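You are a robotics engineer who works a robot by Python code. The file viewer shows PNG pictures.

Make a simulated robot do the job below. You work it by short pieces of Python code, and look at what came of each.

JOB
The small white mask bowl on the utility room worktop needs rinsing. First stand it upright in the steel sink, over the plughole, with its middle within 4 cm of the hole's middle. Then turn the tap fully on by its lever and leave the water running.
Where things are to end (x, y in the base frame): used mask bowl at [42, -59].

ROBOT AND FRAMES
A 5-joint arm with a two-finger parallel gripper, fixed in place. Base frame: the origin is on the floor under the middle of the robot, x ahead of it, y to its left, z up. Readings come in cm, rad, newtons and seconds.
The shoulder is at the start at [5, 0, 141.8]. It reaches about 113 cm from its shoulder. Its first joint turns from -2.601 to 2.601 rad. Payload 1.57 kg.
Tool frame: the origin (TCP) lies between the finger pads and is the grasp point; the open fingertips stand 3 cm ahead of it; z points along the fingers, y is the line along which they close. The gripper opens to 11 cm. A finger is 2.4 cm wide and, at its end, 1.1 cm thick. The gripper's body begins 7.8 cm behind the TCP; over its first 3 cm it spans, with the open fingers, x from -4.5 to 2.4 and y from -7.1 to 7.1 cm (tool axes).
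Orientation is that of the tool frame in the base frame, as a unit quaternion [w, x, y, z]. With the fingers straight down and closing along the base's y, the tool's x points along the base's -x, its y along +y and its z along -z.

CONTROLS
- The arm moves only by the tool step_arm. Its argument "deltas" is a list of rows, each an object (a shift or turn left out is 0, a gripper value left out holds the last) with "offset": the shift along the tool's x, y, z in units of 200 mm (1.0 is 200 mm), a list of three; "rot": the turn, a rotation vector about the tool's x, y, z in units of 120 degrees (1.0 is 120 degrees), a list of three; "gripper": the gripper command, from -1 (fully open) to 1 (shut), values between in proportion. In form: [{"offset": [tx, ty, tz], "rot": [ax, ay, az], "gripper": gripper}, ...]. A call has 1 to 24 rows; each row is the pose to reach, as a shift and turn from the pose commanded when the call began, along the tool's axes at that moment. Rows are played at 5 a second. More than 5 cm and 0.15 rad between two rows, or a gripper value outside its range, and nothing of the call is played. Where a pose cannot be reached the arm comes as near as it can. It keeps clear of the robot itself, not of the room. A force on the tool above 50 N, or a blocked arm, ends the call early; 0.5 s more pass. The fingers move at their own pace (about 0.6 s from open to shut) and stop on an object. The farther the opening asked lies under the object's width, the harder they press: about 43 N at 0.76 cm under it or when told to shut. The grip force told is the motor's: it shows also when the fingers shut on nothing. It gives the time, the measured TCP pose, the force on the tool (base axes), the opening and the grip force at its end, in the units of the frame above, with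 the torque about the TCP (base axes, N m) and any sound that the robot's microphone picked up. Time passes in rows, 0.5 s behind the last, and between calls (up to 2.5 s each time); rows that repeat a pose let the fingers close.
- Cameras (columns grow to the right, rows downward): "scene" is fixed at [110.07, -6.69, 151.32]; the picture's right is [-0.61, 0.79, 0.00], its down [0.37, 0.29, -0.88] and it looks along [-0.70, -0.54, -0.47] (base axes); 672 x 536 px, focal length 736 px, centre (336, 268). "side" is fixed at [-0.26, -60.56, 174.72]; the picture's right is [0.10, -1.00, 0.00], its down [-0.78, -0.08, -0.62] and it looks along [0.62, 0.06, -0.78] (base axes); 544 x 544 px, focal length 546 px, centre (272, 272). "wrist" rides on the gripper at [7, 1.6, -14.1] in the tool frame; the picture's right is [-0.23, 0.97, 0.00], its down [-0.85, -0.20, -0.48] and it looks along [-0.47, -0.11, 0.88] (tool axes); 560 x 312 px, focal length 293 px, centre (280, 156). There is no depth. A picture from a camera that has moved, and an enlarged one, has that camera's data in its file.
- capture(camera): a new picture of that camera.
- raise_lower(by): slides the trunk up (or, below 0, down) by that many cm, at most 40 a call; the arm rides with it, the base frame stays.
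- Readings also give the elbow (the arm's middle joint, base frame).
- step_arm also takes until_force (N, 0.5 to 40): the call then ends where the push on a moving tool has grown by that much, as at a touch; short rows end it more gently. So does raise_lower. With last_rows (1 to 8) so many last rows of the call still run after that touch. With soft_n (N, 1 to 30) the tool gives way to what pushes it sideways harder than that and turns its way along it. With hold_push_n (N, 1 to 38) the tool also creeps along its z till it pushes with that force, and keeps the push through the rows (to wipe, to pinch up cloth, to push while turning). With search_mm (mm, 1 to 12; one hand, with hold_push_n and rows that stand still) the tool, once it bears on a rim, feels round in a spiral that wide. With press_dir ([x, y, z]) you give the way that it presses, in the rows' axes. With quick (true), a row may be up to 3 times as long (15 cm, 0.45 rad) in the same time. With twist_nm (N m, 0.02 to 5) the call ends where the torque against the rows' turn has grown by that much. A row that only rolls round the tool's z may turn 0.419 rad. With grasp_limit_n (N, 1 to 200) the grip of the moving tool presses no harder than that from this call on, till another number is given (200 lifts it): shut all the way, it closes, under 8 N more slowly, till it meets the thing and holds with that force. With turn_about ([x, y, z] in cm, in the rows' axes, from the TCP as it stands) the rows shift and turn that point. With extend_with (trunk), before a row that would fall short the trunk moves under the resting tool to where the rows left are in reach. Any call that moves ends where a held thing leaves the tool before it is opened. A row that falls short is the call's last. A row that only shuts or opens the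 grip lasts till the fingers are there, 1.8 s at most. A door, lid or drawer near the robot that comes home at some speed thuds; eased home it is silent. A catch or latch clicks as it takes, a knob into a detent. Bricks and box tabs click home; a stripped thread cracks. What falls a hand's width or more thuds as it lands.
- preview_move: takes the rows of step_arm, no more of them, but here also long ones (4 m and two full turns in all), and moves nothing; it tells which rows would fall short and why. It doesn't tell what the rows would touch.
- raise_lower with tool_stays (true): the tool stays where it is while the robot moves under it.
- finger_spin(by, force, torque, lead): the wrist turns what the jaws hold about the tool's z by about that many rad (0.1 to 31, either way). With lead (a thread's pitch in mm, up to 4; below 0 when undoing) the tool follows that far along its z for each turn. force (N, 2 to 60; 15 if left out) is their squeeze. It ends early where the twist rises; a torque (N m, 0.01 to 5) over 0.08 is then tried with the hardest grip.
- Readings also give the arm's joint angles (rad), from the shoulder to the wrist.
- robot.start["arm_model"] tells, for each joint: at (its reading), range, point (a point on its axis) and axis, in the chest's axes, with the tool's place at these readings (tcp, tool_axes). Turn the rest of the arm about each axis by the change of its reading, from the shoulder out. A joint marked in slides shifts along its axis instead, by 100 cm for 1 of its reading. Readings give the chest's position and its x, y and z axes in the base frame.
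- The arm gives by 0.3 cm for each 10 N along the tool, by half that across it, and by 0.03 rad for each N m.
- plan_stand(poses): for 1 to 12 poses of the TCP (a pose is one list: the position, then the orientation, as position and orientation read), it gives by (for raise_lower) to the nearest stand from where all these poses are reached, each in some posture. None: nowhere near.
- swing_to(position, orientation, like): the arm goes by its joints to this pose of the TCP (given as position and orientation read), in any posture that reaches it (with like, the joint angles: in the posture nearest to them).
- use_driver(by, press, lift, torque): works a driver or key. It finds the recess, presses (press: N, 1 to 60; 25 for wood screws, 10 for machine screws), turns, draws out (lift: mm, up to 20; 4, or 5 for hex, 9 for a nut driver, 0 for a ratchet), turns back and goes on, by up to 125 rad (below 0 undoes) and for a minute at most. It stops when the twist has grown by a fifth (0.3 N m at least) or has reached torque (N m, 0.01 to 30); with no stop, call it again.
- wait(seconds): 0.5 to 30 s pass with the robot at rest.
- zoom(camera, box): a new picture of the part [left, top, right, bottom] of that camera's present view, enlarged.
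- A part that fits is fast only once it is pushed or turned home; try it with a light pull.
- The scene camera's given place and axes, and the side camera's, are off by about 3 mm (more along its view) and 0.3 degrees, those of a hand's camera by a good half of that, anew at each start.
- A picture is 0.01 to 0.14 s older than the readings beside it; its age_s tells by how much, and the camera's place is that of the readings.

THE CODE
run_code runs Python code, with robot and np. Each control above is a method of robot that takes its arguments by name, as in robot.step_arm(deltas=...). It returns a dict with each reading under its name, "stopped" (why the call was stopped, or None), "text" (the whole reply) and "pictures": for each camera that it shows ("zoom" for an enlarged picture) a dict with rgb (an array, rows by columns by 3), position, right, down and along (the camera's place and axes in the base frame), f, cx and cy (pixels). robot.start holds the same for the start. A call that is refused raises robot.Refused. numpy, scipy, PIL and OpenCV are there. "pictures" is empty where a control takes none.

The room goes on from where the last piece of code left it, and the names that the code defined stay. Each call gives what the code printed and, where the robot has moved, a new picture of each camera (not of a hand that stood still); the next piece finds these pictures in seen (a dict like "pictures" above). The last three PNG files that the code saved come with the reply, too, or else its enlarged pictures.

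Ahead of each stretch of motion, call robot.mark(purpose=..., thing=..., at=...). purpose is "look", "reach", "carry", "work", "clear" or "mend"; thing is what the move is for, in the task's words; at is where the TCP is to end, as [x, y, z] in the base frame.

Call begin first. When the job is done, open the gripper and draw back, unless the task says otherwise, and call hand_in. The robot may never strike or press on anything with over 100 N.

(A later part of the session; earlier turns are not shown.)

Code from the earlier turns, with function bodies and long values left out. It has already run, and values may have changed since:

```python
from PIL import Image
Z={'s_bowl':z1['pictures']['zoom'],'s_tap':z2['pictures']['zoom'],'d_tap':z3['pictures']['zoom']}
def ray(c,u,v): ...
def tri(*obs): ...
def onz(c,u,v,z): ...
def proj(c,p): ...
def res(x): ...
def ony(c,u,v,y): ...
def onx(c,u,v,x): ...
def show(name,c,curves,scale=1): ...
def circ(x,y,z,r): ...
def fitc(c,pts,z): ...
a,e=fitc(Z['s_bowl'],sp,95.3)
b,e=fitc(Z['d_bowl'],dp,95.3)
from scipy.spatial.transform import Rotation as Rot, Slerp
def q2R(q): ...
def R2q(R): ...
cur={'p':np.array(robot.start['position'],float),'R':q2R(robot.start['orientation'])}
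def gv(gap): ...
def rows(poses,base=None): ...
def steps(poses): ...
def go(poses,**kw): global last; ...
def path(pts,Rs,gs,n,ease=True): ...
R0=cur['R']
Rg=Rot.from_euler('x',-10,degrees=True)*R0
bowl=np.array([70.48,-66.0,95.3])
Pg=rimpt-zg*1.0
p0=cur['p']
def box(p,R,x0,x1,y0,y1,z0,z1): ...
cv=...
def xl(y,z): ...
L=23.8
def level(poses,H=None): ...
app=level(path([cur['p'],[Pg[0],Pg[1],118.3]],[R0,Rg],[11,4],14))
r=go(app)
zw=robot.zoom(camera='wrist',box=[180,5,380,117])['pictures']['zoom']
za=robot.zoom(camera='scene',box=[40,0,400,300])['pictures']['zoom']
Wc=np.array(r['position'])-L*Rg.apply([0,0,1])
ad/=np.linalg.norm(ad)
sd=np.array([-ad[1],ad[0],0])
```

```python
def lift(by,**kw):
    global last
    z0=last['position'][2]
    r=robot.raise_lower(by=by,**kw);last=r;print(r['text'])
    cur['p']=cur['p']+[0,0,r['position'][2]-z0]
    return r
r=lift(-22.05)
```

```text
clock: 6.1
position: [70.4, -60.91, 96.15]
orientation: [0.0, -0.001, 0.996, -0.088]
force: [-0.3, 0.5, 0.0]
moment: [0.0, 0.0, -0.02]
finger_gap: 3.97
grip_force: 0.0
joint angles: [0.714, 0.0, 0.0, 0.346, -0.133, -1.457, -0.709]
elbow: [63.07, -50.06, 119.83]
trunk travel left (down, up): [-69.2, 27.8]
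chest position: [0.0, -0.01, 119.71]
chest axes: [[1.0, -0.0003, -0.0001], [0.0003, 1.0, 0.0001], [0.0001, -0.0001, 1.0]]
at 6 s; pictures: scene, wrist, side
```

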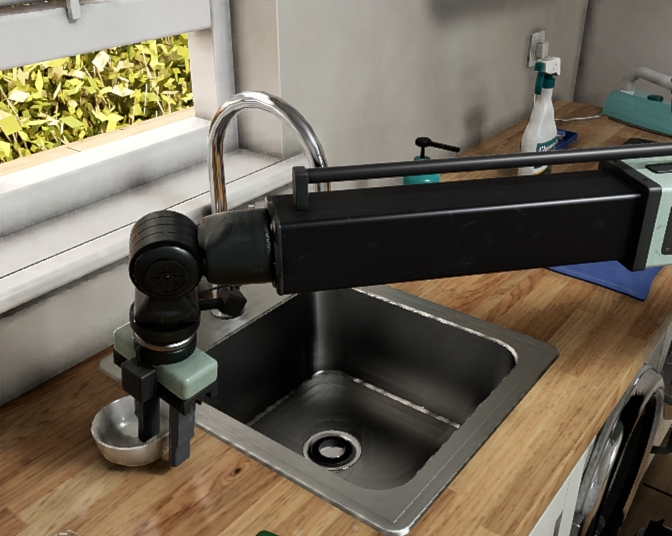

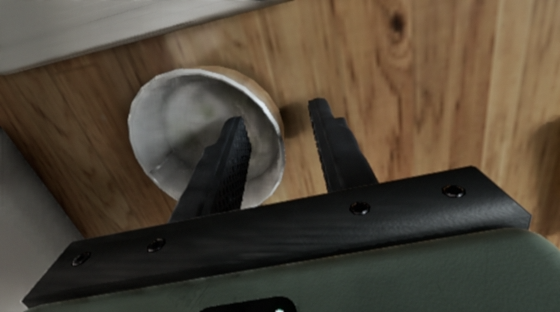

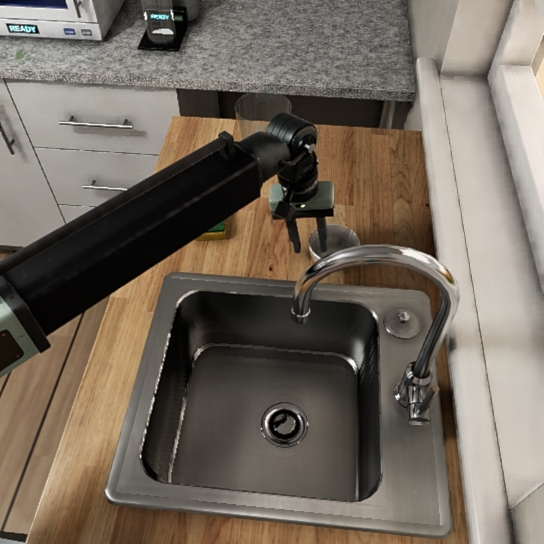

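```python
r=go([(cur['p'],cur['R'],0)],grasp_limit_n=25)
zgrasp=r['position'][2]
if r['grip_force']>10 and np.linalg.norm(r['force'])<20:
    robot.mark(purpose='carry',thing='used mask bowl',at=[42.0,-53.3,79.5])
    r=lift(4.0)
    zb=robot.zoom(camera='scene',box=[70,350,230,478])['pictures']['zoom']
```

```text
clock: 8.3
position: [70.4, -60.89, 96.24]
orientation: [-0.001, -0.002, 0.996, -0.088]
force: [-0.6, 0.0, 0.8]
mean force: [0.16, -0.15, 0.38]
moment: [-0.07, 0.06, 0.02]
finger_gap: 0.52
grip_force: 25.7
joint angles: [0.712, 0.0, 0.0, 0.346, -0.138, -1.457, -0.71]
elbow: [62.96, -50.17, 119.83]
joints allow a turn about the tool's z of: [3.665, -2.269]
trunk travel left (down, up): [-69.2, 27.8]
chest position: [0.13, 0.07, 119.75]
chest axes: [[1.0, -0.0003, 0.0], [0.0003, 1.0, 0.0], [0.0, 0.0, 1.0]]
clock: 9.5
position: [70.36, -60.83, 100.35]
orientation: [-0.001, -0.002, 0.996, -0.088]
force: [-0.1, 0.0, -1.4]
moment: [0.04, 0.04, -0.02]
finger_gap: 0.5
grip_force: 25.9
joint angles: [0.714, 0.0, 0.0, 0.346, -0.134, -1.457, -0.71]
elbow: [63.05, -50.25, 123.81]
trunk travel left (down, up): [-73.2, 23.8]
chest position: [0.1, 0.08, 123.84]
chest axes: [[1.0, -0.0002, -0.0002], [0.0002, 1.0, 0.0001], [0.0002, -0.0001, 1.0]]
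at 9 s; pictures: scene, wrist, side, 056_zoom.png
```

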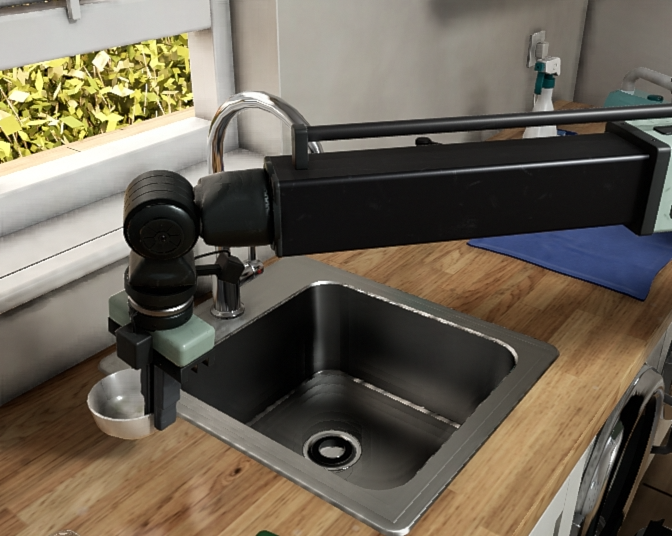

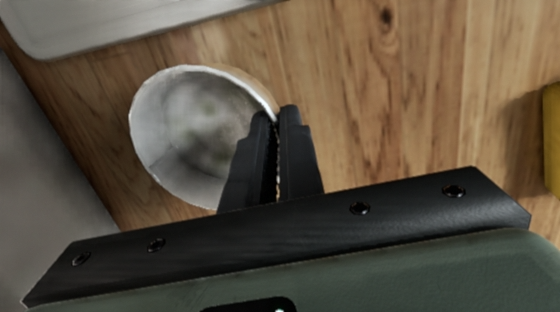

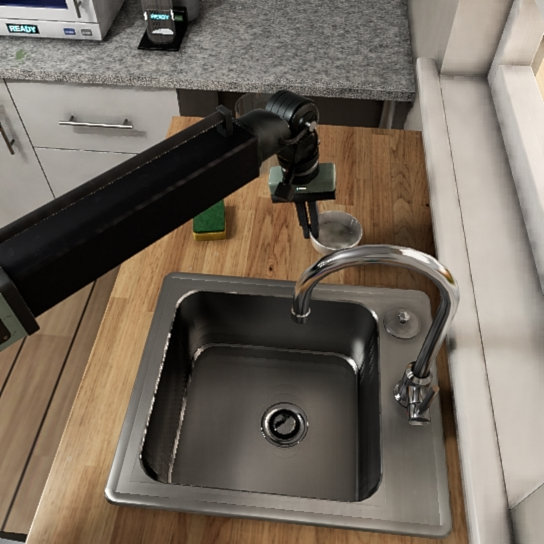

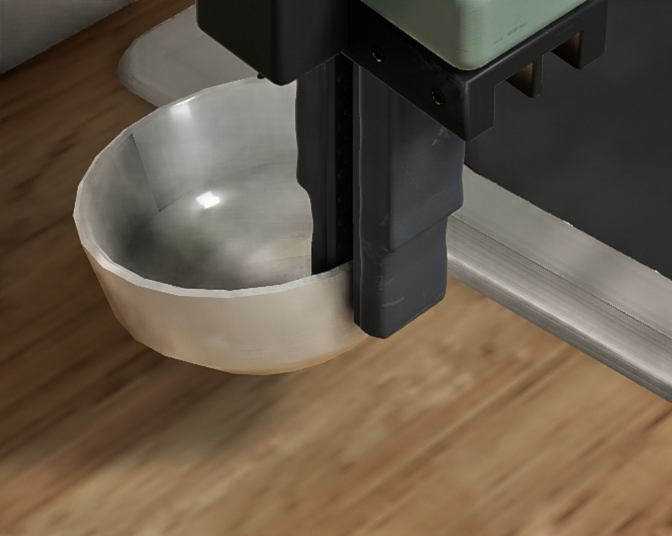

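```python
zd=robot.zoom(camera='side',box=[285,180,385,280])['pictures']['zoom']
zw=robot.zoom(camera='wrist',box=[80,50,380,217])['pictures']['zoom']
show('a.png',zb,[(circ(a[0],a[1]+0.06,99.4,5.0),(255,0,0))])
show('b.png',zd,[(circ(b[0],b[1]+0.06,99.4,5.0),(255,0,0))])
show('c.png',zw,[(circ(bowl[0],bowl[1]+0.06,99.4,5.0),(255,0,0))])
# collision model
t=np.linspace(0,np.pi,30)
tapline=np.r_[[[42,-79.7,z] for z in np.arange(99,116.3,0.5)],np.stack([42+0*t,-70.2-9.5*np.cos(t),116.3+9.5*np.sin(t)],1),[[42,-60.7,z] for z in np.arange(116.3,111.9,-0.5)]]
def sdbox(q,lo,hi):
    d=np.maximum(np.array(lo)-q,q-np.array(hi));return np.linalg.norm(np.maximum(d,0),axis=1)+np.minimum(d.max(1),0)
def sdseg(P,A,B,r):
    ab=B-A;t=np.clip((P-A)@ab/(ab@ab),0,1);return np.linalg.norm(P-A-t[:,None]*ab,axis=1)-r
def clear(P,p,R,g):
    q=R.inv().apply(P-p);zt=R.apply([0,0,1]);Wc=p-L*zt
    ad=Wc-np.array([5,0,Wc[2]]);ad/=np.linalg.norm(ad)
    return {'body':sdbox(q,(-2.4,-5.9,-12.4),(2.4,5.9,-7.8)).min(),'motor':sdbox(q,(-4.6,-1.8,-12.6),(-2,1.8,-7.8)).min(),
     'cam':sdbox(q,(3,-0.3,-18.5),(10,3.6,-13.3)).min(),'neck':sdseg(P,p-13*zt,Wc,3.6).min(),'wrist':(np.linalg.norm(P-Wc,axis=1)-5.2).min(),
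     'arm':sdseg(P,Wc-ad*10,Wc-ad*50,5.5).min(),'f1':sdbox(q,(-1.2,g/2,-7.8),(1.2,g/2+1.6,3)).min(),'f2':sdbox(q,(-1.2,-g/2-1.6,-7.8),(1.2,-g/2,3)).min()}
def report(poses,P=tapline,rad=1.4):
    for p,R,g in poses:
        c=clear(P,p,R,g or 0.5);k=min(c,key=c.get);print(p.round(1),k,round(c[k]-rad,1))
car=level(path([cur['p'],[54,-54.2,100],[42,-53.1,100]],[Rg]*3,None,13))
report(car);print(steps(car),robot.preview_move(deltas=rows(car))['text'])
```

```text
[ 69.5 -60.3 100.3] arm 15.3
[ 67.9 -59.4 100.3] cam 14.9
[ 66.  -58.4 100.3] cam 13.2
[ 63.6 -57.2 100.3] cam 11.5
[ 61.  -56.1 100.3] cam 9.8
[ 58.2 -55.1 100.3] cam 8.4
[ 55.3 -54.4 100.3] cam 7.5
[ 52.4 -54.  100.3] body 7.1
[ 49.7 -53.6 100.3] body 4.7
[ 47.1 -53.3 100.3] body 3.0
[ 44.9 -53.2 100.3] body 2.2
[ 43.2 -53.1 100.3] body 2.3
[ 42.  -53.1 100.3] body 2.3
(np.float64(2.977080311355718), 0.0) every row is in reach
at 9 s; pictures: scene, wrist, side, a.png, b.png, c.png
```

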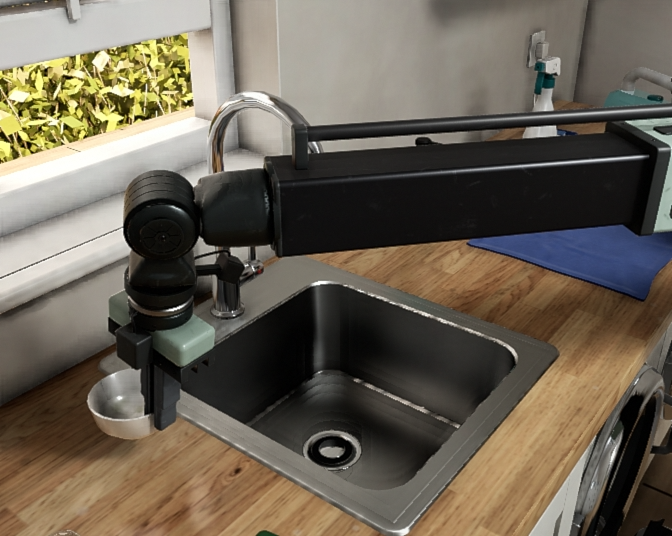

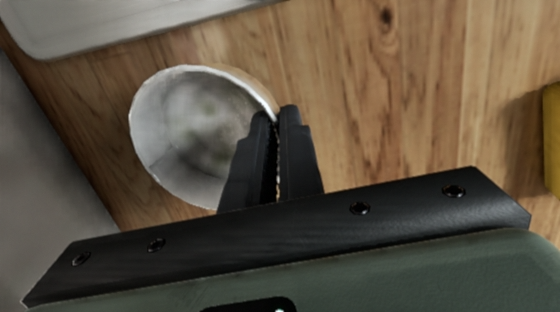

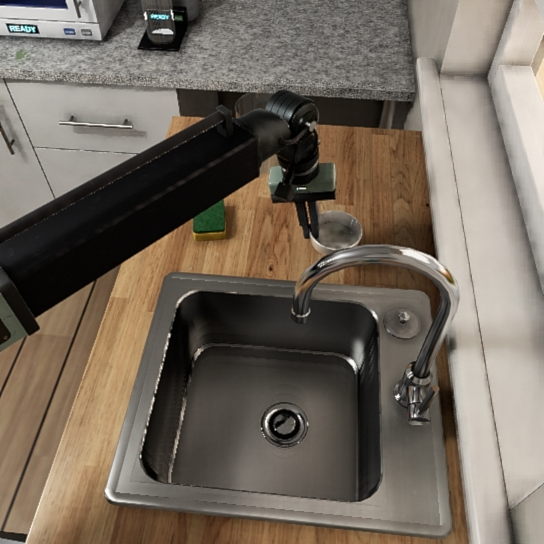

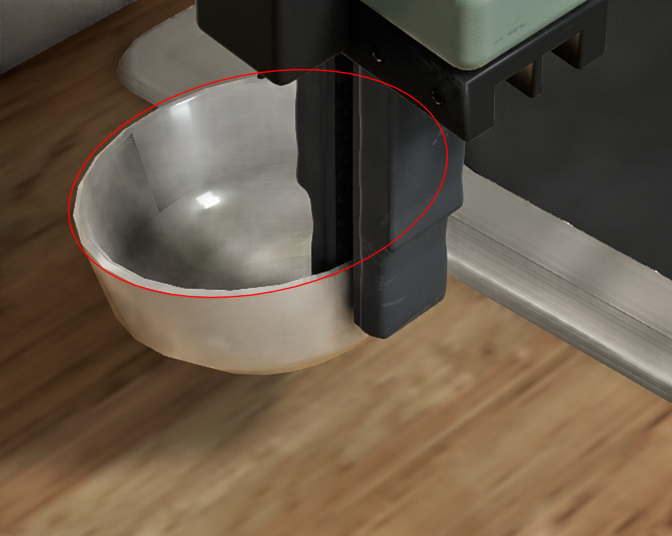

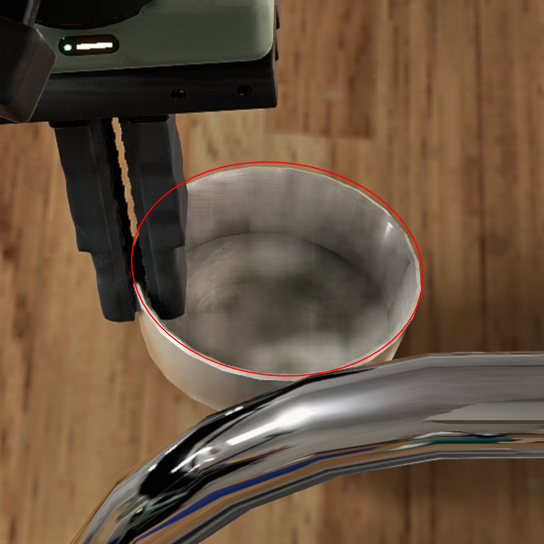

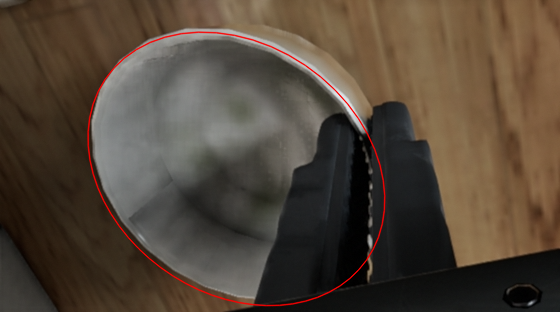

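```python
cur['p'][2]=last['position'][2]
car=level(path([cur['p'],[54,-54.3,100],[42.1,-53.3,100]],[Rg]*3,None,13))
r=go(car)
zd=robot.zoom(camera='side',box=[190,220,370,400])['pictures']['zoom']
```

```text
clock: 12.4
position: [42.05, -53.21, 100.36]
orientation: [-0.001, -0.002, 0.996, -0.088]
force: [0.6, -0.8, -0.7]
moment: [0.07, -0.05, 0.02]
finger_gap: 0.5
grip_force: 26.3
joint angles: [0.925, 0.0, 0.0, 0.094, -0.106, -1.431, -0.922]
elbow: [35.87, -40.85, 123.73]
joints allow a turn about the tool's z of: [3.84, -2.094]
trunk travel left (down, up): [-73.2, 23.8]
chest position: [0.08, 0.08, 123.83]
chest axes: [[1.0, -0.0002, 0.0], [0.0002, 1.0, 0.0001], [0.0, -0.0001, 1.0]]
at 12 s; pictures: scene, wrist, side, 063_zoom.png
```

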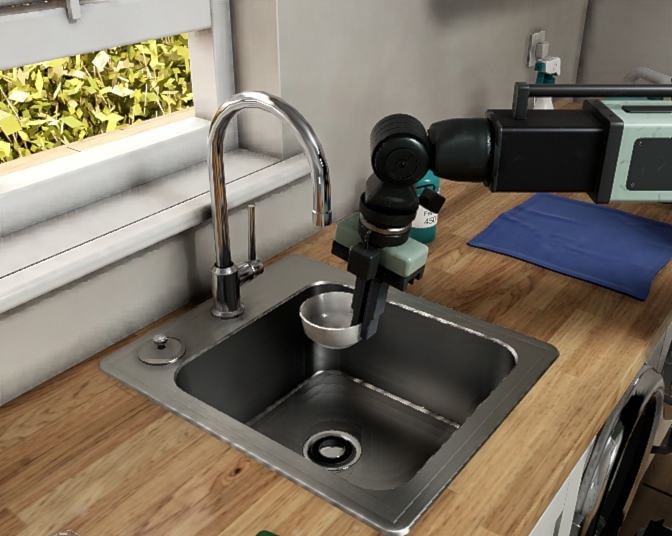

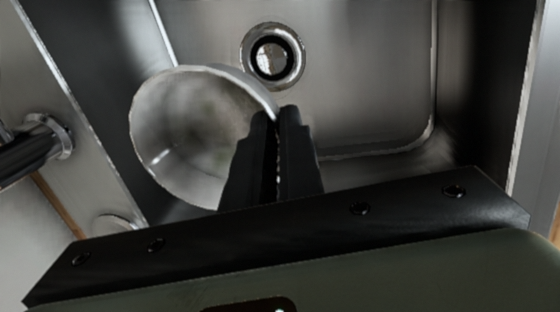

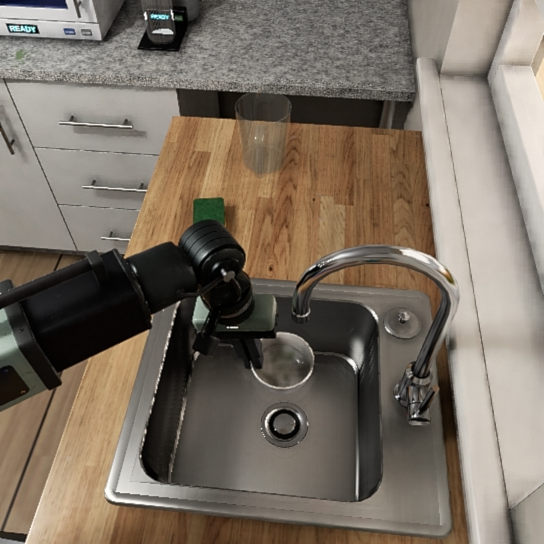

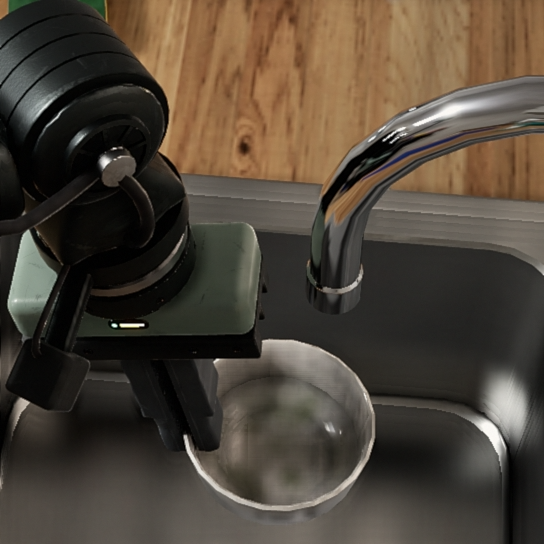

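```python
r=lift(-19.0)
if not r['stopped']:
    r=lift(-2.6,until_force=3.5)
zb=robot.zoom(camera='scene',box=[255,370,415,498])['pictures']['zoom']
```

```text
clock: 15.0
position: [41.91, -53.28, 81.46]
orientation: [-0.001, -0.002, 0.996, -0.088]
force: [1.4, 0.1, -1.8]
moment: [0.04, 0.0, -0.01]
finger_gap: 0.5
grip_force: 26.5
joint angles: [0.925, 0.0, 0.0, 0.094, -0.106, -1.433, -0.922]
elbow: [35.83, -41.14, 104.76]
trunk travel left (down, up): [-54.2, 42.8]
chest position: [-0.09, 0.05, 104.87]
chest axes: [[1.0, -0.0001, 0.0], [0.0001, 1.0, 0.0001], [0.0, -0.0001, 1.0]]
clock: 17.0
position: [42.12, -53.11, 79.44]
orientation: [-0.001, -0.002, 0.996, -0.088]
force: [0.6, 0.5, -1.0]
moment: [0.05, 0.0, 0.01]
finger_gap: 0.5
grip_force: 25.6
joint angles: [0.925, 0.0, 0.0, 0.096, -0.106, -1.433, -0.922]
elbow: [35.94, -41.31, 103.05]
trunk travel left (down, up): [-52.3, 44.7]
chest position: [-0.05, 0.04, 102.78]
chest axes: [[1.0, -0.0001, 0.0], [0.0001, 1.0, 0.0001], [0.0, -0.0001, 1.0]]
stopped: the force on the tool changed by as much as was asked; the commanded pose is now the measured one
at 17 s; pictures: scene, wrist, side, 067_zoom.png
```

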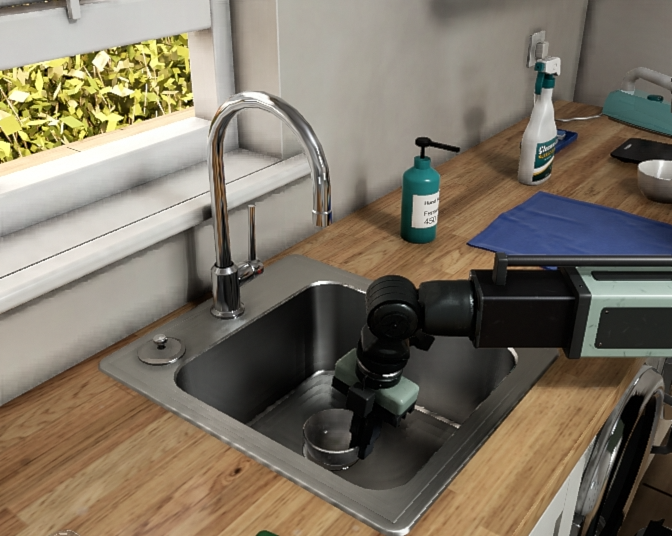

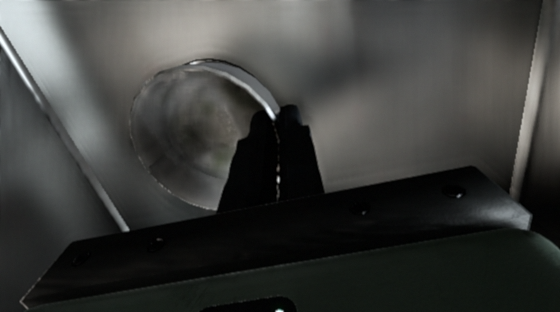

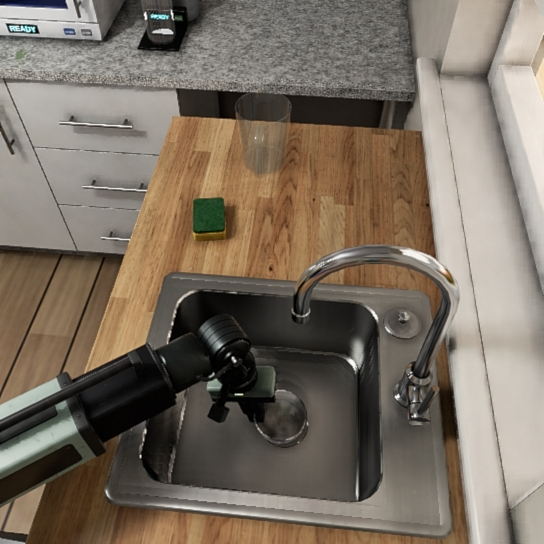

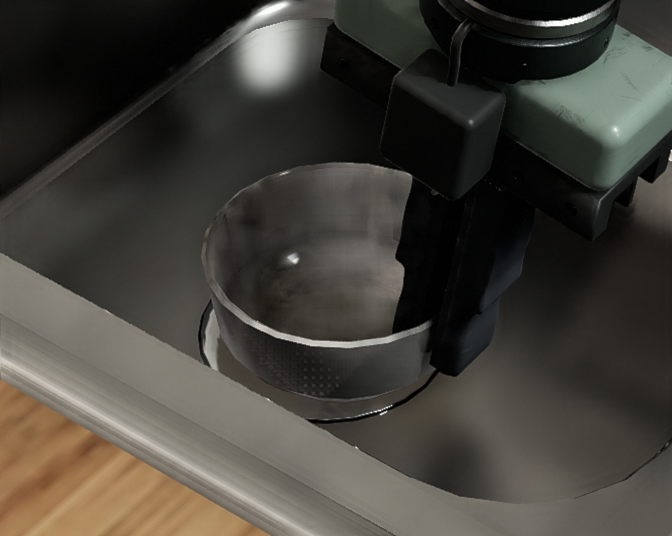

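```python
cur['p']=np.array(last['position'],float);cur['R']=q2R(last['orientation'])
robot.mark(purpose='clear',thing='used mask bowl',at=[42.1,-53.1,84.0])
r=go([(cur['p'],cur['R'],3.6)])
r=lift(4.6)
zb=robot.zoom(camera='scene',box=[255,370,415,498])['pictures']['zoom']
zd=robot.zoom(camera='side',box=[230,365,340,475])['pictures']['zoom']
```

```text
clock: 17.7
position: [42.12, -53.13, 79.44]
orientation: [-0.001, -0.002, 0.996, -0.087]
force: [-0.3, 0.2, 1.3]
mean force: [-0.03, -0.08, -0.58]
moment: [0.0, -0.04, 0.01]
finger_gap: 3.63
grip_force: 0.1
joint angles: [0.925, 0.0, 0.0, 0.096, -0.106, -1.433, -0.922]
elbow: [36.02, -41.31, 102.86]
joints allow a turn about the tool's z of: [3.84, -2.094]
trunk travel left (down, up): [-52.3, 44.7]
chest position: [-0.05, 0.05, 102.78]
chest axes: [[1.0, -0.0001, 0.0], [0.0001, 1.0, 0.0], [0.0, 0.0, 1.0]]
clock: 18.6
position: [42.0, -53.14, 84.07]
orientation: [-0.001, -0.002, 0.996, -0.088]
force: [1.1, 0.2, 0.7]
moment: [0.0, 0.01, -0.02]
finger_gap: 3.63
grip_force: 0.1
joint angles: [0.925, 0.0, 0.0, 0.096, -0.106, -1.433, -0.922]
elbow: [36.01, -41.0, 107.57]
trunk travel left (down, up): [-56.9, 40.1]
chest position: [0.03, 0.05, 107.51]
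chest axes: [[1.0, -0.0001, 0.0], [0.0001, 1.0, 0.0], [0.0, 0.0, 1.0]]
at 19 s; pictures: scene, wrist, side, 071_zoom.png, 072_zoom.png
```

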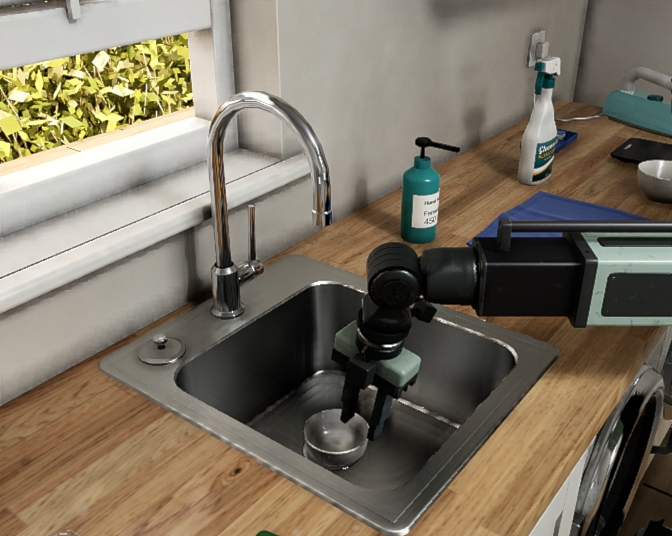

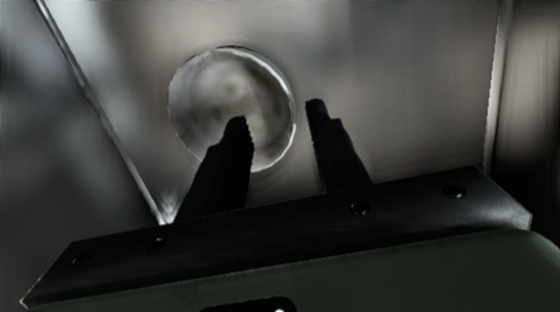

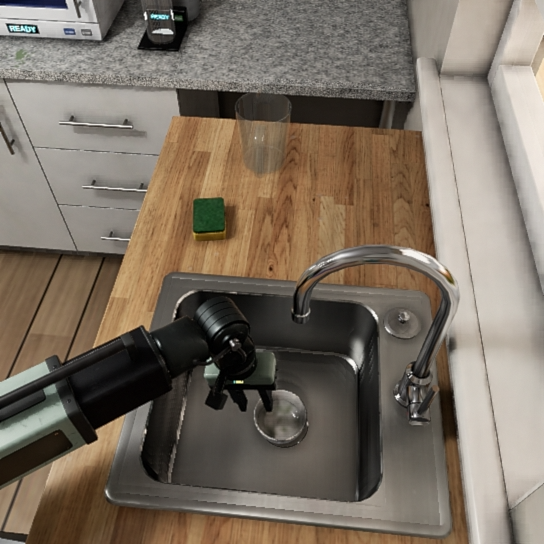

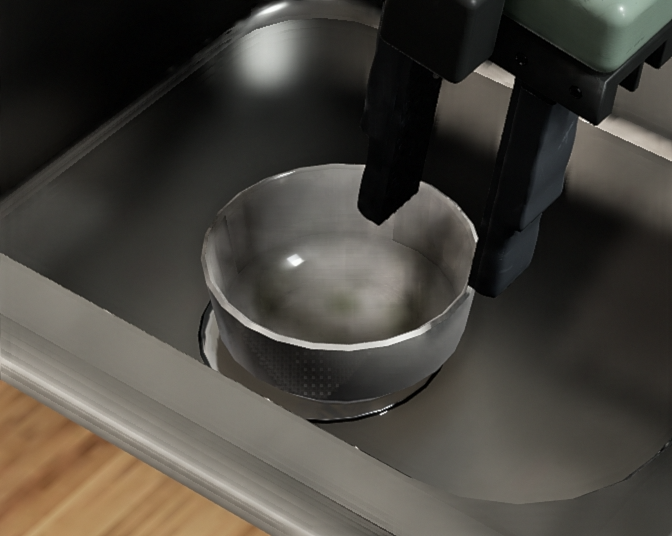

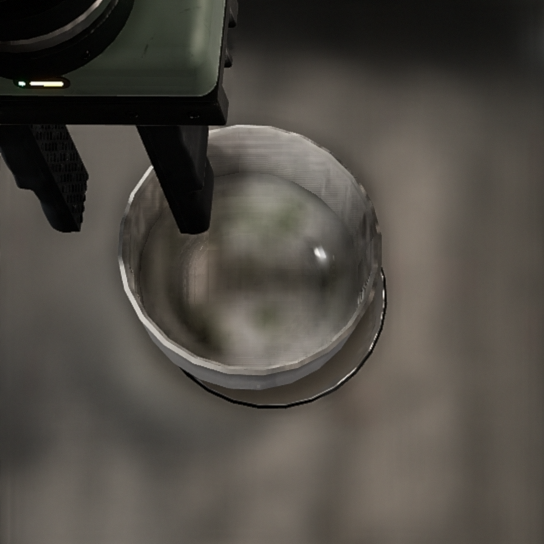

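```python
print('bowl',tri((zb,340,256),(zd,250,250)))
H=cur['p'][2]-L*cur['R'].apply([0,0,1])[2];print(H)
def Rlev(alpha,roll=0,yaw=0):
    # fingers toward -y, pitched down by alpha; roll 0: camera on top, closing along x
    al=np.radians(alpha);z=np.array([0,-np.cos(al),-np.sin(al)]);y=np.array([-1.,0,0]);x=np.cross(y,z)
    return Rot.from_euler('z',yaw,degrees=True)*Rot.from_matrix(np.stack([x,y,z],1))*Rot.from_euler('z',roll,degrees=True)
print((Rlev(80,90).inv()*cur['R']).magnitude(),(Rlev(80,-90).inv()*cur['R']).magnitude())
W0c=cur['p']-L*cur['R'].apply([0,0,1])
G=np.array([35.62,-79.63,104.3]);dG=1.6
a0=np.degrees(np.arcsin((H-G[2])/(L+dG)));print(a0)
Wg=G-(L+dG)*Rlev(a0).apply([0,0,1]);Wpre=Wg+[0,4.5,0];print(W0c,Wg)
def ss(u):u=np.clip(u,0,1);return 0.4*u+0.6*(3*u*u-2*u**3)
n=21;sw=[]
for i in range(1,n+1):
    u=i/n
    R=Rlev(80+(a0-80)*ss(u),90*(1-ss(u/0.85)))
    Wc=W0c+(Wpre-W0c)*np.array([ss(u/0.7),ss((u-0.6)/0.4),0])
    sw.append((Wc+L*R.apply([0,0,1]),R,3.6))
print(steps(sw),robot.preview_move(deltas=rows(sw))['text'])
edge=np.array([[x,-74.3,z] for x in np.arange(24,60,0.5) for z in (85,88,91.3)]+[[23.9,y,91.3] for y in np.arange(-74,-37,0.5)])
bw=circ(42.1,-58.2,78.5,5)
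for p,R,g in sw:
    c=clear(tapline,p,R,g);k=min(c,key=c.get)
    print(p.round(1),k,round(c[k]-1.4,1),'edge',round(min(clear(edge,p,R,g).values()),1),'bowl',round(min(clear(bw,p,R,g).values()),1))
def levpose(th,g=0,r=8.0):
    t=np.radians(th);Gp=np.array([G[0],G[1]+r*np.sin(t),G[2]-r+r*np.cos(t)])
    R=Rlev(np.degrees(np.arcsin((H-Gp[2])/(L+dG))));return (Gp-dG*R.apply([0,0,1]),R,g)
arc=[levpose(t,3.6 if t==0 else 1.1) for t in range(0,101,10)];report(arc)
print(robot.preview_move(deltas=rows(sw[1::2]+arc))['text'])
```

```text
bowl (array([ 41.98, -58.36,  78.21]), [0.32, 0.32])
107.50125134406585
0.00479063533444323 3.1374330715339416
7.2404440185441485
[ 42.15904117 -48.93687932 107.50125134] [ 35.62       -54.43254001 107.50125134]
(np.float64(1.9362958819963678), 0.1381405821136285) every row is in reach
[ 41.9 -53.8  84.2] wrist 6.1 edge 9.5 bowl 2.5
[ 41.6 -54.6  84.4] wrist 6.1 edge 9.1 bowl 2.4
[ 41.2 -55.7  84.7] wrist 6.1 edge 8.8 bowl 2.3
[ 40.7 -57.   85.1] wrist 6.2 edge 8.7 bowl 2.8
[ 40.2 -58.3  85.6] wrist 6.2 edge 8.7 bowl 3.3
[ 39.7 -59.7  86.3] wrist 6.3 edge 9.0 bowl 3.9
[ 39.1 -61.2  87.1] wrist 6.4 edge 8.6 bowl 4.3
[ 38.5 -62.7  88.1] wrist 6.6 edge 7.1 bowl 5.2
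[ 37.9 -64.1  89.2] wrist 6.7 edge 5.8 bowl 6.9
[ 37.4 -65.5  90.4] wrist 6.9 edge 4.6 bowl 9.0
[ 36.9 -66.8  91.8] wrist 7.1 edge 3.5 bowl 11.4
[ 36.4 -68.   93.2] body 6.6 edge 3.2 bowl 13.8
[ 36.1 -69.   94.7] body 6.0 edge 3.3 bowl 16.2
[ 35.8 -70.   96.2] body 5.6 edge 3.1 bowl 17.3
[ 35.6 -70.9  97.7] f2 4.9 edge 3.9 bowl 18.3
[ 35.6 -71.6  99.2] f2 4.3 edge 5.5 bowl 19.3
[ 35.6 -72.2 100.6] f2 3.8 edge 7.1 bowl 20.1
[ 35.6 -72.7 101.8] f2 3.4 edge 8.7 bowl 20.9
[ 35.6 -73.1 102.9] f2 3.1 edge 10.0 bowl 21.6
[ 35.6 -73.4 103.8] body 2.9 edge 11.0 bowl 22.2
[ 35.6 -73.5 104.5] body 2.6 edge 11.1 bowl 22.7
[ 35.6 -78.  104.5] f2 1.6
[ 35.6 -76.7 104.4] f2 2.8
[ 35.6 -75.3 104. ] f2 3.0
[ 35.6 -74.1 103.5] body 3.2
[ 35.6 -72.9 102.7] body 3.4
[ 35.6 -71.9 101.8] body 3.8
[ 35.6 -71.2 100.8] body 4.4
[ 35.6 -70.6  99.6] cam 4.7
[ 35.6 -70.3  98.3] cam 4.7
[ 35.6 -70.2  97. ] cam 4.7
[ 35.6 -70.4  95.7] cam 4.7
every row is in reach
at 19 s; pictures: scene, wrist, side
```

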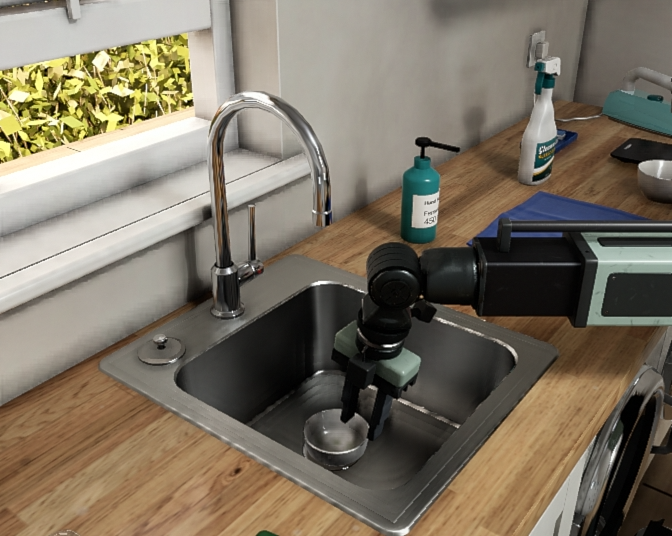

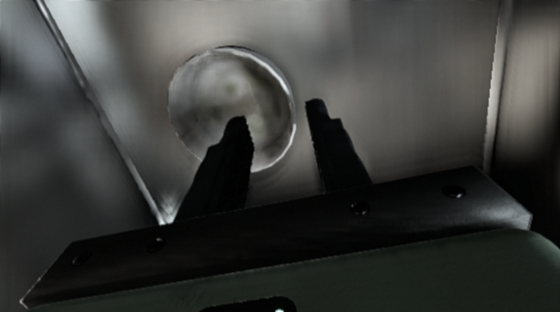

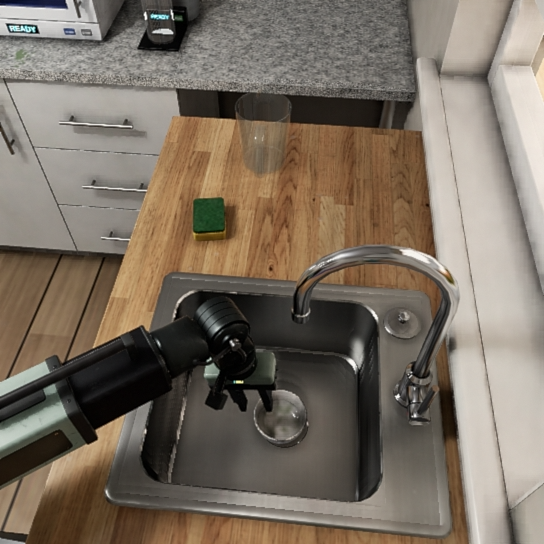

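```python
# sill's lower front edge from both cameras
def plane_yz(c,u,v):
    o,d=ray(c,u,v);n=np.array([d[2],-d[1]]);return n,n@o[1:]
n1,c1=plane_yz(Z['s_sill'],520,127);n2,c2=plane_yz(Z['d_sill'],300,150)
sill=np.linalg.solve(np.array([n1,n2]),[c1,c2]);print('sill lower edge',sill)
def ik(p,R):
    Wc=p-L*R.apply([0,0,1]);az=np.arctan2(Wc[1],Wc[0]-5);ext=(np.hypot(Wc[0]-5,Wc[1])-52)/100
    Rl=Rot.from_euler('z',-az)*R;z=Rl.apply([0,0,1])
    q6=-np.arccos(z[0]);q5=np.arctan2(z[1],-z[2])
    Rb=Rot.from_euler('x',q5)*Rot.from_euler('y',-(q6+np.pi/2))*R0
    q7=(Rb.inv()*Rl).as_rotvec()[2]
    return np.array([-az,ext,q5,q6,q7])
print(ik(cur['p'],cur['R']).round(3))
hinge=np.array([36.1,-79.63,96.3]);l0=np.array([35.46,-79.63,106.83])-hinge;l0/=np.linalg.norm(l0)
rG=7.4;dG=1.4
def levpose(th,psi=45,g=0,back=0,out=0):
    l=(Rot.from_euler('x',-th,degrees=True)*Rot.from_euler('y',-out,degrees=True)).apply(l0);Gp=hinge+rG*l
    al=np.arcsin((H-Gp[2])/(L+dG));ps=np.radians(psi)
    z=np.array([np.sin(ps)*np.cos(al),-np.cos(ps)*np.cos(al),-np.sin(al)])
    x=-(l-(l@z)*z);x/=np.linalg.norm(x);R=Rot.from_matrix(np.stack([x,np.cross(z,x),z],1))
    return (Gp-dG*z-back*np.array([np.sin(ps),-np.cos(ps),0]),R,g)
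sillP=np.array([[x,y,z] for x in np.arange(5,60,0.4) for y,z in [(sill[0],sill[1]),(sill[0],sill[1]+1.2),(sill[0],sill[1]+2.5),(sill[0]-1,sill[1]),(sill[0]-2,sill[1])]])
deck=np.array([[x,y,91.3] for x in np.arange(5,62,1.) for y in np.arange(-86,-30,1.) if not(24<x<60 and -74<y<-37.5)])
soap=np.array([[-0.5,-71.5,z] for z in np.arange(91,110,1.)]+[[-0.5,y,109.5] for y in np.arange(-71,-63,1.)])
stream=np.array([[42,-60.7,z] for z in np.arange(76,111,0.5)])
def rep(poses):
    for p,R,g in poses:
        g=g or 1.1;m=lambda P,r:round(min(clear(P,p,R,g).values())-r,1)
        print(p.round(1),ik(p,R).round(2),'tap',m(tapline,1.4),'sill',m(sillP,0),'deck',m(np.r_[deck,edge],0),'soap',m(soap,3.5),'water',m(stream,0.6),'bowl',m(bw,0))
rep([levpose(0,45,3.6)]+[levpose(t,45+t/6) for t in range(0,101,10)])
def Rside(alpha,psi,roll): return Rlev(alpha,roll,psi)
pre=levpose(0,45,3.6,back=4.0)
al0=np.degrees(np.arcsin(-pre[1].apply([0,0,1])[2]))
rl=np.degrees((Rlev(al0,180,45).inv()*pre[1]).as_rotvec());print(al0,rl)
Wpre=pre[0]-L*pre[1].apply([0,0,1]);print(Wpre)
n=18;sw=[]
for i in range(1,n+1):
    u=i/n
    R=Rlev(80+(al0-80)*ss(u),90+(90+rl[2])*ss(u/0.9),45*ss(u/0.9))
    Wc=W0c+(Wpre-W0c)*np.array([ss(u),ss((u-0.15)/0.85),0])
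    sw.append((Wc+L*R.apply([0,0,1]),R,3.6))
print(steps(sw));rep(sw)
print(robot.preview_move(deltas=rows(sw))['text'])
print(robot.preview_move(deltas=rows(sw[1::2]+[levpose(t,45+t/6) for t in range(0,101,10)]))['text'])
```

```text
sill lower edge [-81.78870711 106.65526757]
[ 0.921  0.094 -0.109 -1.432 -0.918]
[ 34.7 -78.7 103.9] [ 1.36  0.11  1.3  -0.6  -1.3 ] tap 1.6 sill 1.8 deck 4.7 soap 10.1 water 11.3 bowl 21.2
[ 34.7 -78.7 103.9] [ 1.36  0.11  1.3  -0.6  -1.3 ] tap 2.2 sill 1.9 deck 4.7 soap 10.1 water 11.3 bowl 21.2
[ 34.6 -77.4 103.8] [ 1.37  0.11  1.3  -0.63 -1.44] tap 2.6 sill 2.1 deck 4.6 soap 9.7 water 10.6 bowl 21.5
[ 34.6 -76.2 103.5] [ 1.37  0.1   1.29 -0.67 -1.59] tap 3.4 sill 2.9 deck 4.0 soap 9.3 water 9.9 bowl 22.1
[ 34.6 -75.1 103. ] [ 1.38  0.09  1.27 -0.7  -1.75] tap 4.2 sill 4.2 deck 3.8 soap 9.1 water 9.7 bowl 23.1
[ 34.6 -74.  102.3] [ 1.38  0.09  1.24 -0.74 -1.95] tap 4.6 sill 5.6 deck 3.9 soap 8.8 water 9.8 bowl 22.4
[ 34.6 -73.2 101.4] [ 1.39  0.08  1.2  -0.78 -2.17] tap 5.0 sill 7.1 deck 4.6 soap 8.6 water 10.5 bowl 21.9
[ 34.6 -72.5 100.4] [ 1.39  0.08  1.15 -0.82 -2.41] tap 5.4 sill 8.2 deck 5.9 soap 8.5 water 10.6 bowl 21.7
[ 34.6 -72.   99.3] [ 1.39  0.09  1.1  -0.87 -2.66] tap 5.6 sill 9.3 deck 4.8 soap 8.4 water 10.7 bowl 20.3
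[ 34.6 -71.7  98.1] [ 1.39  0.09  1.05 -0.91 -2.88] tap 5.8 sill 8.2 deck 3.8 soap 8.3 water 10.5 bowl 19.0
[ 34.6 -71.6  96.9] [ 1.39  0.1   0.99 -0.95 -3.07] tap 6.0 sill 7.3 deck 2.6 soap 8.3 water 10.3 bowl 18.0
[ 34.6 -71.8  95.7] [ 1.39  0.11  0.94 -1.    3.07] tap 6.3 sill 6.5 deck 1.4 soap 8.4 water 9.8 bowl 17.1
8.707150920352943 [1.59040411e-14 9.54242465e-15 2.50601932e+00]
[ 15.20891285 -59.187847   107.50125134]
(np.float64(2.453468057793927), 0.13215477069181053)
[ 41.5 -53.9  84.2] [ 0.93  0.09 -0.12 -1.4  -0.89] tap 6.1 sill 26.3 deck 9.1 soap 32.1 water 2.1 bowl 2.5
[ 40.8 -54.9  84.5] [ 0.94  0.08 -0.14 -1.36 -0.87] tap 6.2 sill 25.6 deck 8.4 soap 31.3 water 1.1 bowl 2.4
[ 39.9 -56.3  84.9] [ 0.96  0.08 -0.16 -1.3  -0.83] tap 6.3 sill 24.8 deck 7.5 soap 30.4 water 0.6 bowl 2.4
[ 39.  -58.1  85.4] [ 0.99  0.07 -0.17 -1.23 -0.8 ] tap 6.4 sill 23.6 deck 6.5 soap 29.2 water 1.3 bowl 2.9
[ 38.2 -60.1  86.1] [ 1.01  0.07 -0.17 -1.15 -0.76] tap 6.6 sill 22.1 deck 5.5 soap 28.0 water 1.0 bowl 3.5
[ 37.5 -62.3  87. ] [ 1.04  0.06 -0.15 -1.06 -0.73] tap 7.0 sill 20.4 deck 4.6 soap 26.8 water 1.0 bowl 4.1
[ 36.9 -64.4  88.1] [ 1.08  0.06 -0.12 -0.96 -0.7 ] tap 7.6 sill 18.6 deck 3.7 soap 25.7 water 1.3 bowl 5.4
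[ 36.5 -66.4  89.4] [ 1.11  0.06 -0.06 -0.87 -0.68] tap 8.5 sill 16.8 deck 3.0 soap 24.7 water 2.2 bowl 7.3
[ 36.1 -68.2  90.9] [ 1.15  0.06  0.03 -0.77 -0.69] tap 9.6 sill 15.2 deck 1.2 soap 22.6 water 2.9 bowl 9.6
[ 35.8 -69.8  92.5] [ 1.19  0.06  0.15 -0.69 -0.72] tap 8.9 sill 13.6 deck 0.1 soap 20.5 water 3.4 bowl 12.0
[ 35.5 -71.2  94.1] [ 1.22  0.06  0.31 -0.63 -0.78] tap 7.6 sill 12.3 deck 0.8 soap 18.4 water 4.3 bowl 14.4
[ 35.1 -72.3  95.9] [ 1.26  0.06  0.5  -0.59 -0.87] tap 6.4 sill 11.1 deck 2.0 soap 16.4 water 5.5 bowl 16.8
[ 34.8 -73.2  97.6] [ 1.29  0.07  0.7  -0.58 -0.97] tap 5.4 sill 9.5 deck 2.7 soap 14.5 water 6.7 bowl 18.9
[ 34.3 -73.9  99.2] [ 1.32  0.07  0.88 -0.58 -1.06] tap 4.9 sill 7.8 deck 3.1 soap 12.7 water 7.9 bowl 19.4
[ 33.8 -74.4 100.7] [ 1.35  0.07  1.04 -0.6  -1.14] tap 4.9 sill 6.2 deck 3.6 soap 11.1 water 9.1 bowl 20.1
[ 33.3 -74.8 102. ] [ 1.37  0.08  1.16 -0.62 -1.2 ] tap 5.0 sill 4.9 deck 4.1 soap 9.8 water 10.2 bowl 20.8
[ 32.5 -75.4 103.1] [ 1.39  0.08  1.25 -0.63 -1.26] tap 5.2 sill 3.5 deck 4.4 soap 8.7 water 11.3 bowl 21.5
[ 31.8 -75.8 103.9] [ 1.4   0.08  1.31 -0.63 -1.32] tap 5.4 sill 2.5 deck 4.7 soap 7.9 water 12.1 bowl 22.1
every row is in reach
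would fall short: row 19, 20 (row 19: joint 5 at its end (1 is at the shoulder); short by 0.2 cm and 0.07 rad; another posture of the arm reaches the last pose; with extend_with the robot looks for a place from which the rows are in reach)
at 19 s; pictures: scene, wrist, side
```

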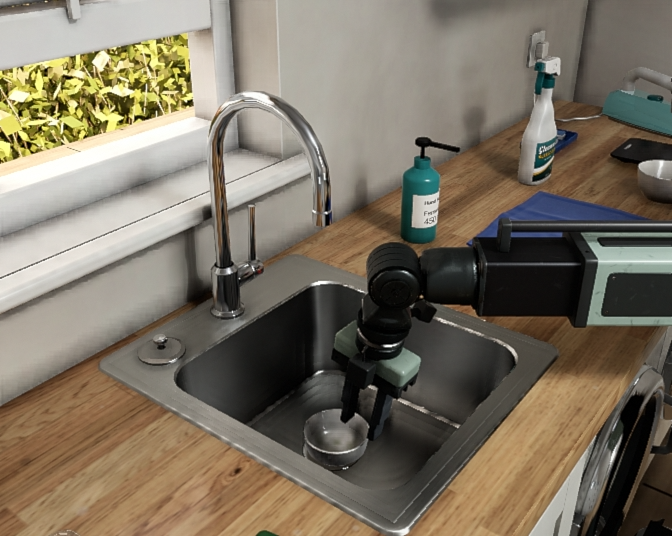

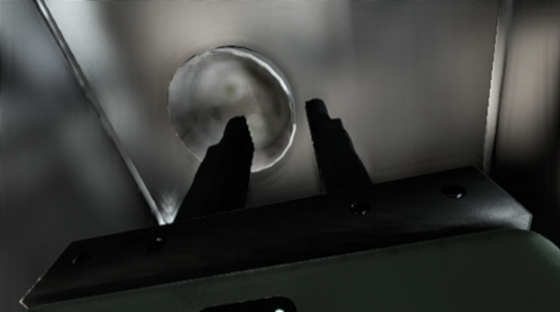

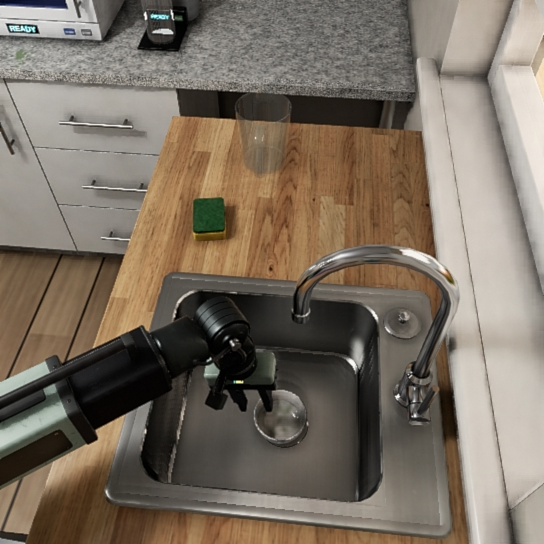

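```python
edge2=np.array([[x,-74.3,91.3] for x in np.arange(24,60,0.5)]+[[23.9,y,91.3] for y in np.arange(-74,-37,0.5)]+[[29-5*np.cos(t),-69.3-5*np.sin(t),91.3] for t in np.linspace(0,np.pi/2,12)])
deck2=np.r_[deck,edge2]
def mk(n,a1,y0,x0,r0,r1,wy):
    out=[]
    for i in range(1,n+1):
        u=i/n
        fa=1-(1-ss(u))**a1
        R=Rlev(80+(al0-80)*fa,90+(90+rl[2])*ss((u-r0)/(r1-r0)),45*ss((u-y0)/(1-y0)))
        Wc=W0c+(Wpre-W0c)*np.array([ss(u)**x0,ss((u-wy)/(1-wy)),0])
        out.append((Wc+L*R.apply([0,0,1]),R,3.6))
    return out
import itertools
res_=[]
for prm in itertools.product([1.0,1.25,1.5],[0,0.2],[1.3,1.7,2.1],[0,0.2],[0.7,1.0],[0.3,0.5]):
    P=mk(20,*prm)
    d=min(min(clear(deck2,p,R,g).values()) for p,R,g in P);t_=min(min(clear(tapline,p,R,g).values()) for p,R,g in P)-1.4
    Q=np.array([ik(p,R) for p,R,g in P])
    res_.append((round(min(d,t_),2),round(d,2),round(t_,2),np.round(steps(P),3),np.abs(np.diff(Q,axis=0)).max().round(2),prm))
res_.sort(key=lambda x:-x[0])
for x in res_[:40]:print(x)
```

```text
(np.float64(3.52), np.float64(3.52), np.float64(4.26), array([2.188, 0.138]), np.float64(0.24), (1.25, 0, 1.7, 0.2, 1.0, 0.5))
(np.float64(3.4), np.float64(3.4), np.float64(4.9), array([2.126, 0.123]), np.float64(0.26), (1.5, 0, 1.3, 0, 1.0, 0.5))
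(np.float64(3.4), np.float64(3.4), np.float64(3.99), array([2.094, 0.123]), np.float64(0.28), (1.5, 0, 1.7, 0, 1.0, 0.5))
(np.float64(3.37), np.float64(3.37), np.float64(4.82), array([2.126, 0.203]), np.float64(0.26), (1.5, 0, 1.3, 0.2, 0.7, 0.5))
(np.float64(3.36), np.float64(3.36), np.float64(4.08), array([2.094, 0.203]), np.float64(0.28), (1.5, 0, 1.7, 0.2, 0.7, 0.5))
(np.float64(3.35), np.float64(3.35), np.float64(4.82), array([2.126, 0.151]), np.float64(0.26), (1.5, 0, 1.3, 0, 0.7, 0.5))
(np.float64(3.35), np.float64(3.35), np.float64(4.93), array([2.126, 0.139]), np.float64(0.26), (1.5, 0, 1.3, 0.2, 1.0, 0.5))
(np.float64(3.35), np.float64(3.35), np.float64(4.08), array([2.094, 0.151]), np.float64(0.28), (1.5, 0, 1.7, 0, 0.7, 0.5))
(np.float64(3.35), np.float64(3.35), np.float64(3.86), array([2.094, 0.139]), np.float64(0.28), (1.5, 0, 1.7, 0.2, 1.0, 0.5))
(np.float64(3.23), np.float64(3.23), np.float64(4.35), array([2.188, 0.119]), np.float64(0.24), (1.25, 0, 1.7, 0, 1.0, 0.5))
(np.float64(3.22), np.float64(3.22), np.float64(3.29), array([2.234, 0.119]), np.float64(0.26), (1.25, 0, 2.1, 0, 1.0, 0.5))
(np.float64(3.21), np.float64(3.21), np.float64(5.03), array([2.142, 0.119]), np.float64(0.23), (1.25, 0, 1.3, 0, 1.0, 0.5))
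(np.float64(3.2), np.float64(3.53), np.float64(3.2), array([2.234, 0.138]), np.float64(0.26), (1.25, 0, 2.1, 0.2, 1.0, 0.5))
(np.float64(3.14), np.float64(3.37), np.float64(3.14), array([2.105, 0.151]), np.float64(0.29), (1.5, 0, 2.1, 0, 0.7, 0.5))
(np.float64(3.14), np.float64(3.37), np.float64(3.14), array([2.105, 0.203]), np.float64(0.29), (1.5, 0, 2.1, 0.2, 0.7, 0.5))
(np.float64(3.04), np.float64(3.04), np.float64(4.94), array([2.142, 0.198]), np.float64(0.23), (1.25, 0, 1.3, 0.2, 0.7, 0.5))
(np.float64(3.04), np.float64(3.04), np.float64(4.29), array([2.188, 0.198]), np.float64(0.25), (1.25, 0, 1.7, 0.2, 0.7, 0.5))
(np.float64(3.04), np.float64(3.04), np.float64(3.48), array([2.234, 0.198]), np.float64(0.27), (1.25, 0, 2.1, 0.2, 0.7, 0.5))
(np.float64(3.01), np.float64(3.01), np.float64(5.05), array([2.142, 0.138]), np.float64(0.23), (1.25, 0, 1.3, 0.2, 1.0, 0.5))
(np.float64(3.0), np.float64(3.0), np.float64(3.52), array([2.154, 0.138]), np.float64(0.31), (1.25, 0.2, 2.1, 0.2, 1.0, 0.5))
(np.float64(2.99), np.float64(2.99), np.float64(4.33), array([2.152, 0.138]), np.float64(0.29), (1.25, 0.2, 1.7, 0.2, 1.0, 0.5))
(np.float64(2.96), np.float64(2.96), np.float64(4.83), array([2.292, 0.122]), np.float64(0.31), (1.5, 0.2, 1.3, 0, 1.0, 0.5))
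(np.float64(2.96), np.float64(2.96), np.float64(4.72), array([2.292, 0.2  ]), np.float64(0.31), (1.5, 0.2, 1.3, 0.2, 0.7, 0.5))
(np.float64(2.96), np.float64(2.96), np.float64(4.05), array([2.224, 0.122]), np.float64(0.33), (1.5, 0.2, 1.7, 0, 1.0, 0.5))
(np.float64(2.96), np.float64(2.96), np.float64(3.2), array([2.197, 0.122]), np.float64(0.35), (1.5, 0.2, 2.1, 0, 1.0, 0.5))
(np.float64(2.95), np.float64(2.95), np.float64(3.95), array([2.224, 0.2  ]), np.float64(0.33), (1.5, 0.2, 1.7, 0.2, 0.7, 0.5))
(np.float64(2.95), np.float64(2.95), np.float64(3.25), array([2.197, 0.2  ]), np.float64(0.36), (1.5, 0.2, 2.1, 0.2, 0.7, 0.5))
(np.float64(2.92), np.float64(2.92), np.float64(4.29), array([2.188, 0.144]), np.float64(0.25), (1.25, 0, 1.7, 0, 0.7, 0.5))
(np.float64(2.92), np.float64(2.92), np.float64(3.25), array([2.197, 0.151]), np.float64(0.36), (1.5, 0.2, 2.1, 0, 0.7, 0.5))
(np.float64(2.92), np.float64(2.92), np.float64(3.11), array([2.197, 0.139]), np.float64(0.35), (1.5, 0.2, 2.1, 0.2, 1.0, 0.5))
(np.float64(2.91), np.float64(2.91), np.float64(4.94), array([2.142, 0.144]), np.float64(0.23), (1.25, 0, 1.3, 0, 0.7, 0.5))
(np.float64(2.91), np.float64(2.91), np.float64(3.48), array([2.234, 0.144]), np.float64(0.27), (1.25, 0, 2.1, 0, 0.7, 0.5))
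(np.float64(2.91), np.float64(2.91), np.float64(4.72), array([2.292, 0.151]), np.float64(0.31), (1.5, 0.2, 1.3, 0, 0.7, 0.5))
(np.float64(2.91), np.float64(2.91), np.float64(4.87), array([2.292, 0.139]), np.float64(0.31), (1.5, 0.2, 1.3, 0.2, 1.0, 0.5))
(np.float64(2.91), np.float64(2.91), np.float64(3.95), array([2.224, 0.151]), np.float64(0.33), (1.5, 0.2, 1.7, 0, 0.7, 0.5))
(np.float64(2.91), np.float64(2.91), np.float64(4.09), array([2.224, 0.139]), np.float64(0.33), (1.5, 0.2, 1.7, 0.2, 1.0, 0.5))
(np.float64(2.87), np.float64(3.4), np.float64(2.87), array([2.105, 0.123]), np.float64(0.29), (1.5, 0, 2.1, 0, 1.0, 0.5))
(np.float64(2.82), np.float64(2.82), np.float64(4.73), array([2.289, 0.136]), np.float64(0.22), (1.0, 0, 1.7, 0.2, 1.0, 0.5))
(np.float64(2.82), np.float64(2.82), np.float64(3.78), array([2.366, 0.136]), np.float64(0.23), (1.0, 0, 2.1, 0.2, 1.0, 0.5))
(np.float64(2.8), np.float64(2.8), np.float64(4.97), array([2.133, 0.119]), np.float64(0.27), (1.25, 0.2, 1.3, 0, 1.0, 0.5))
at 19 s; pictures: none, as the robot has not moved
```

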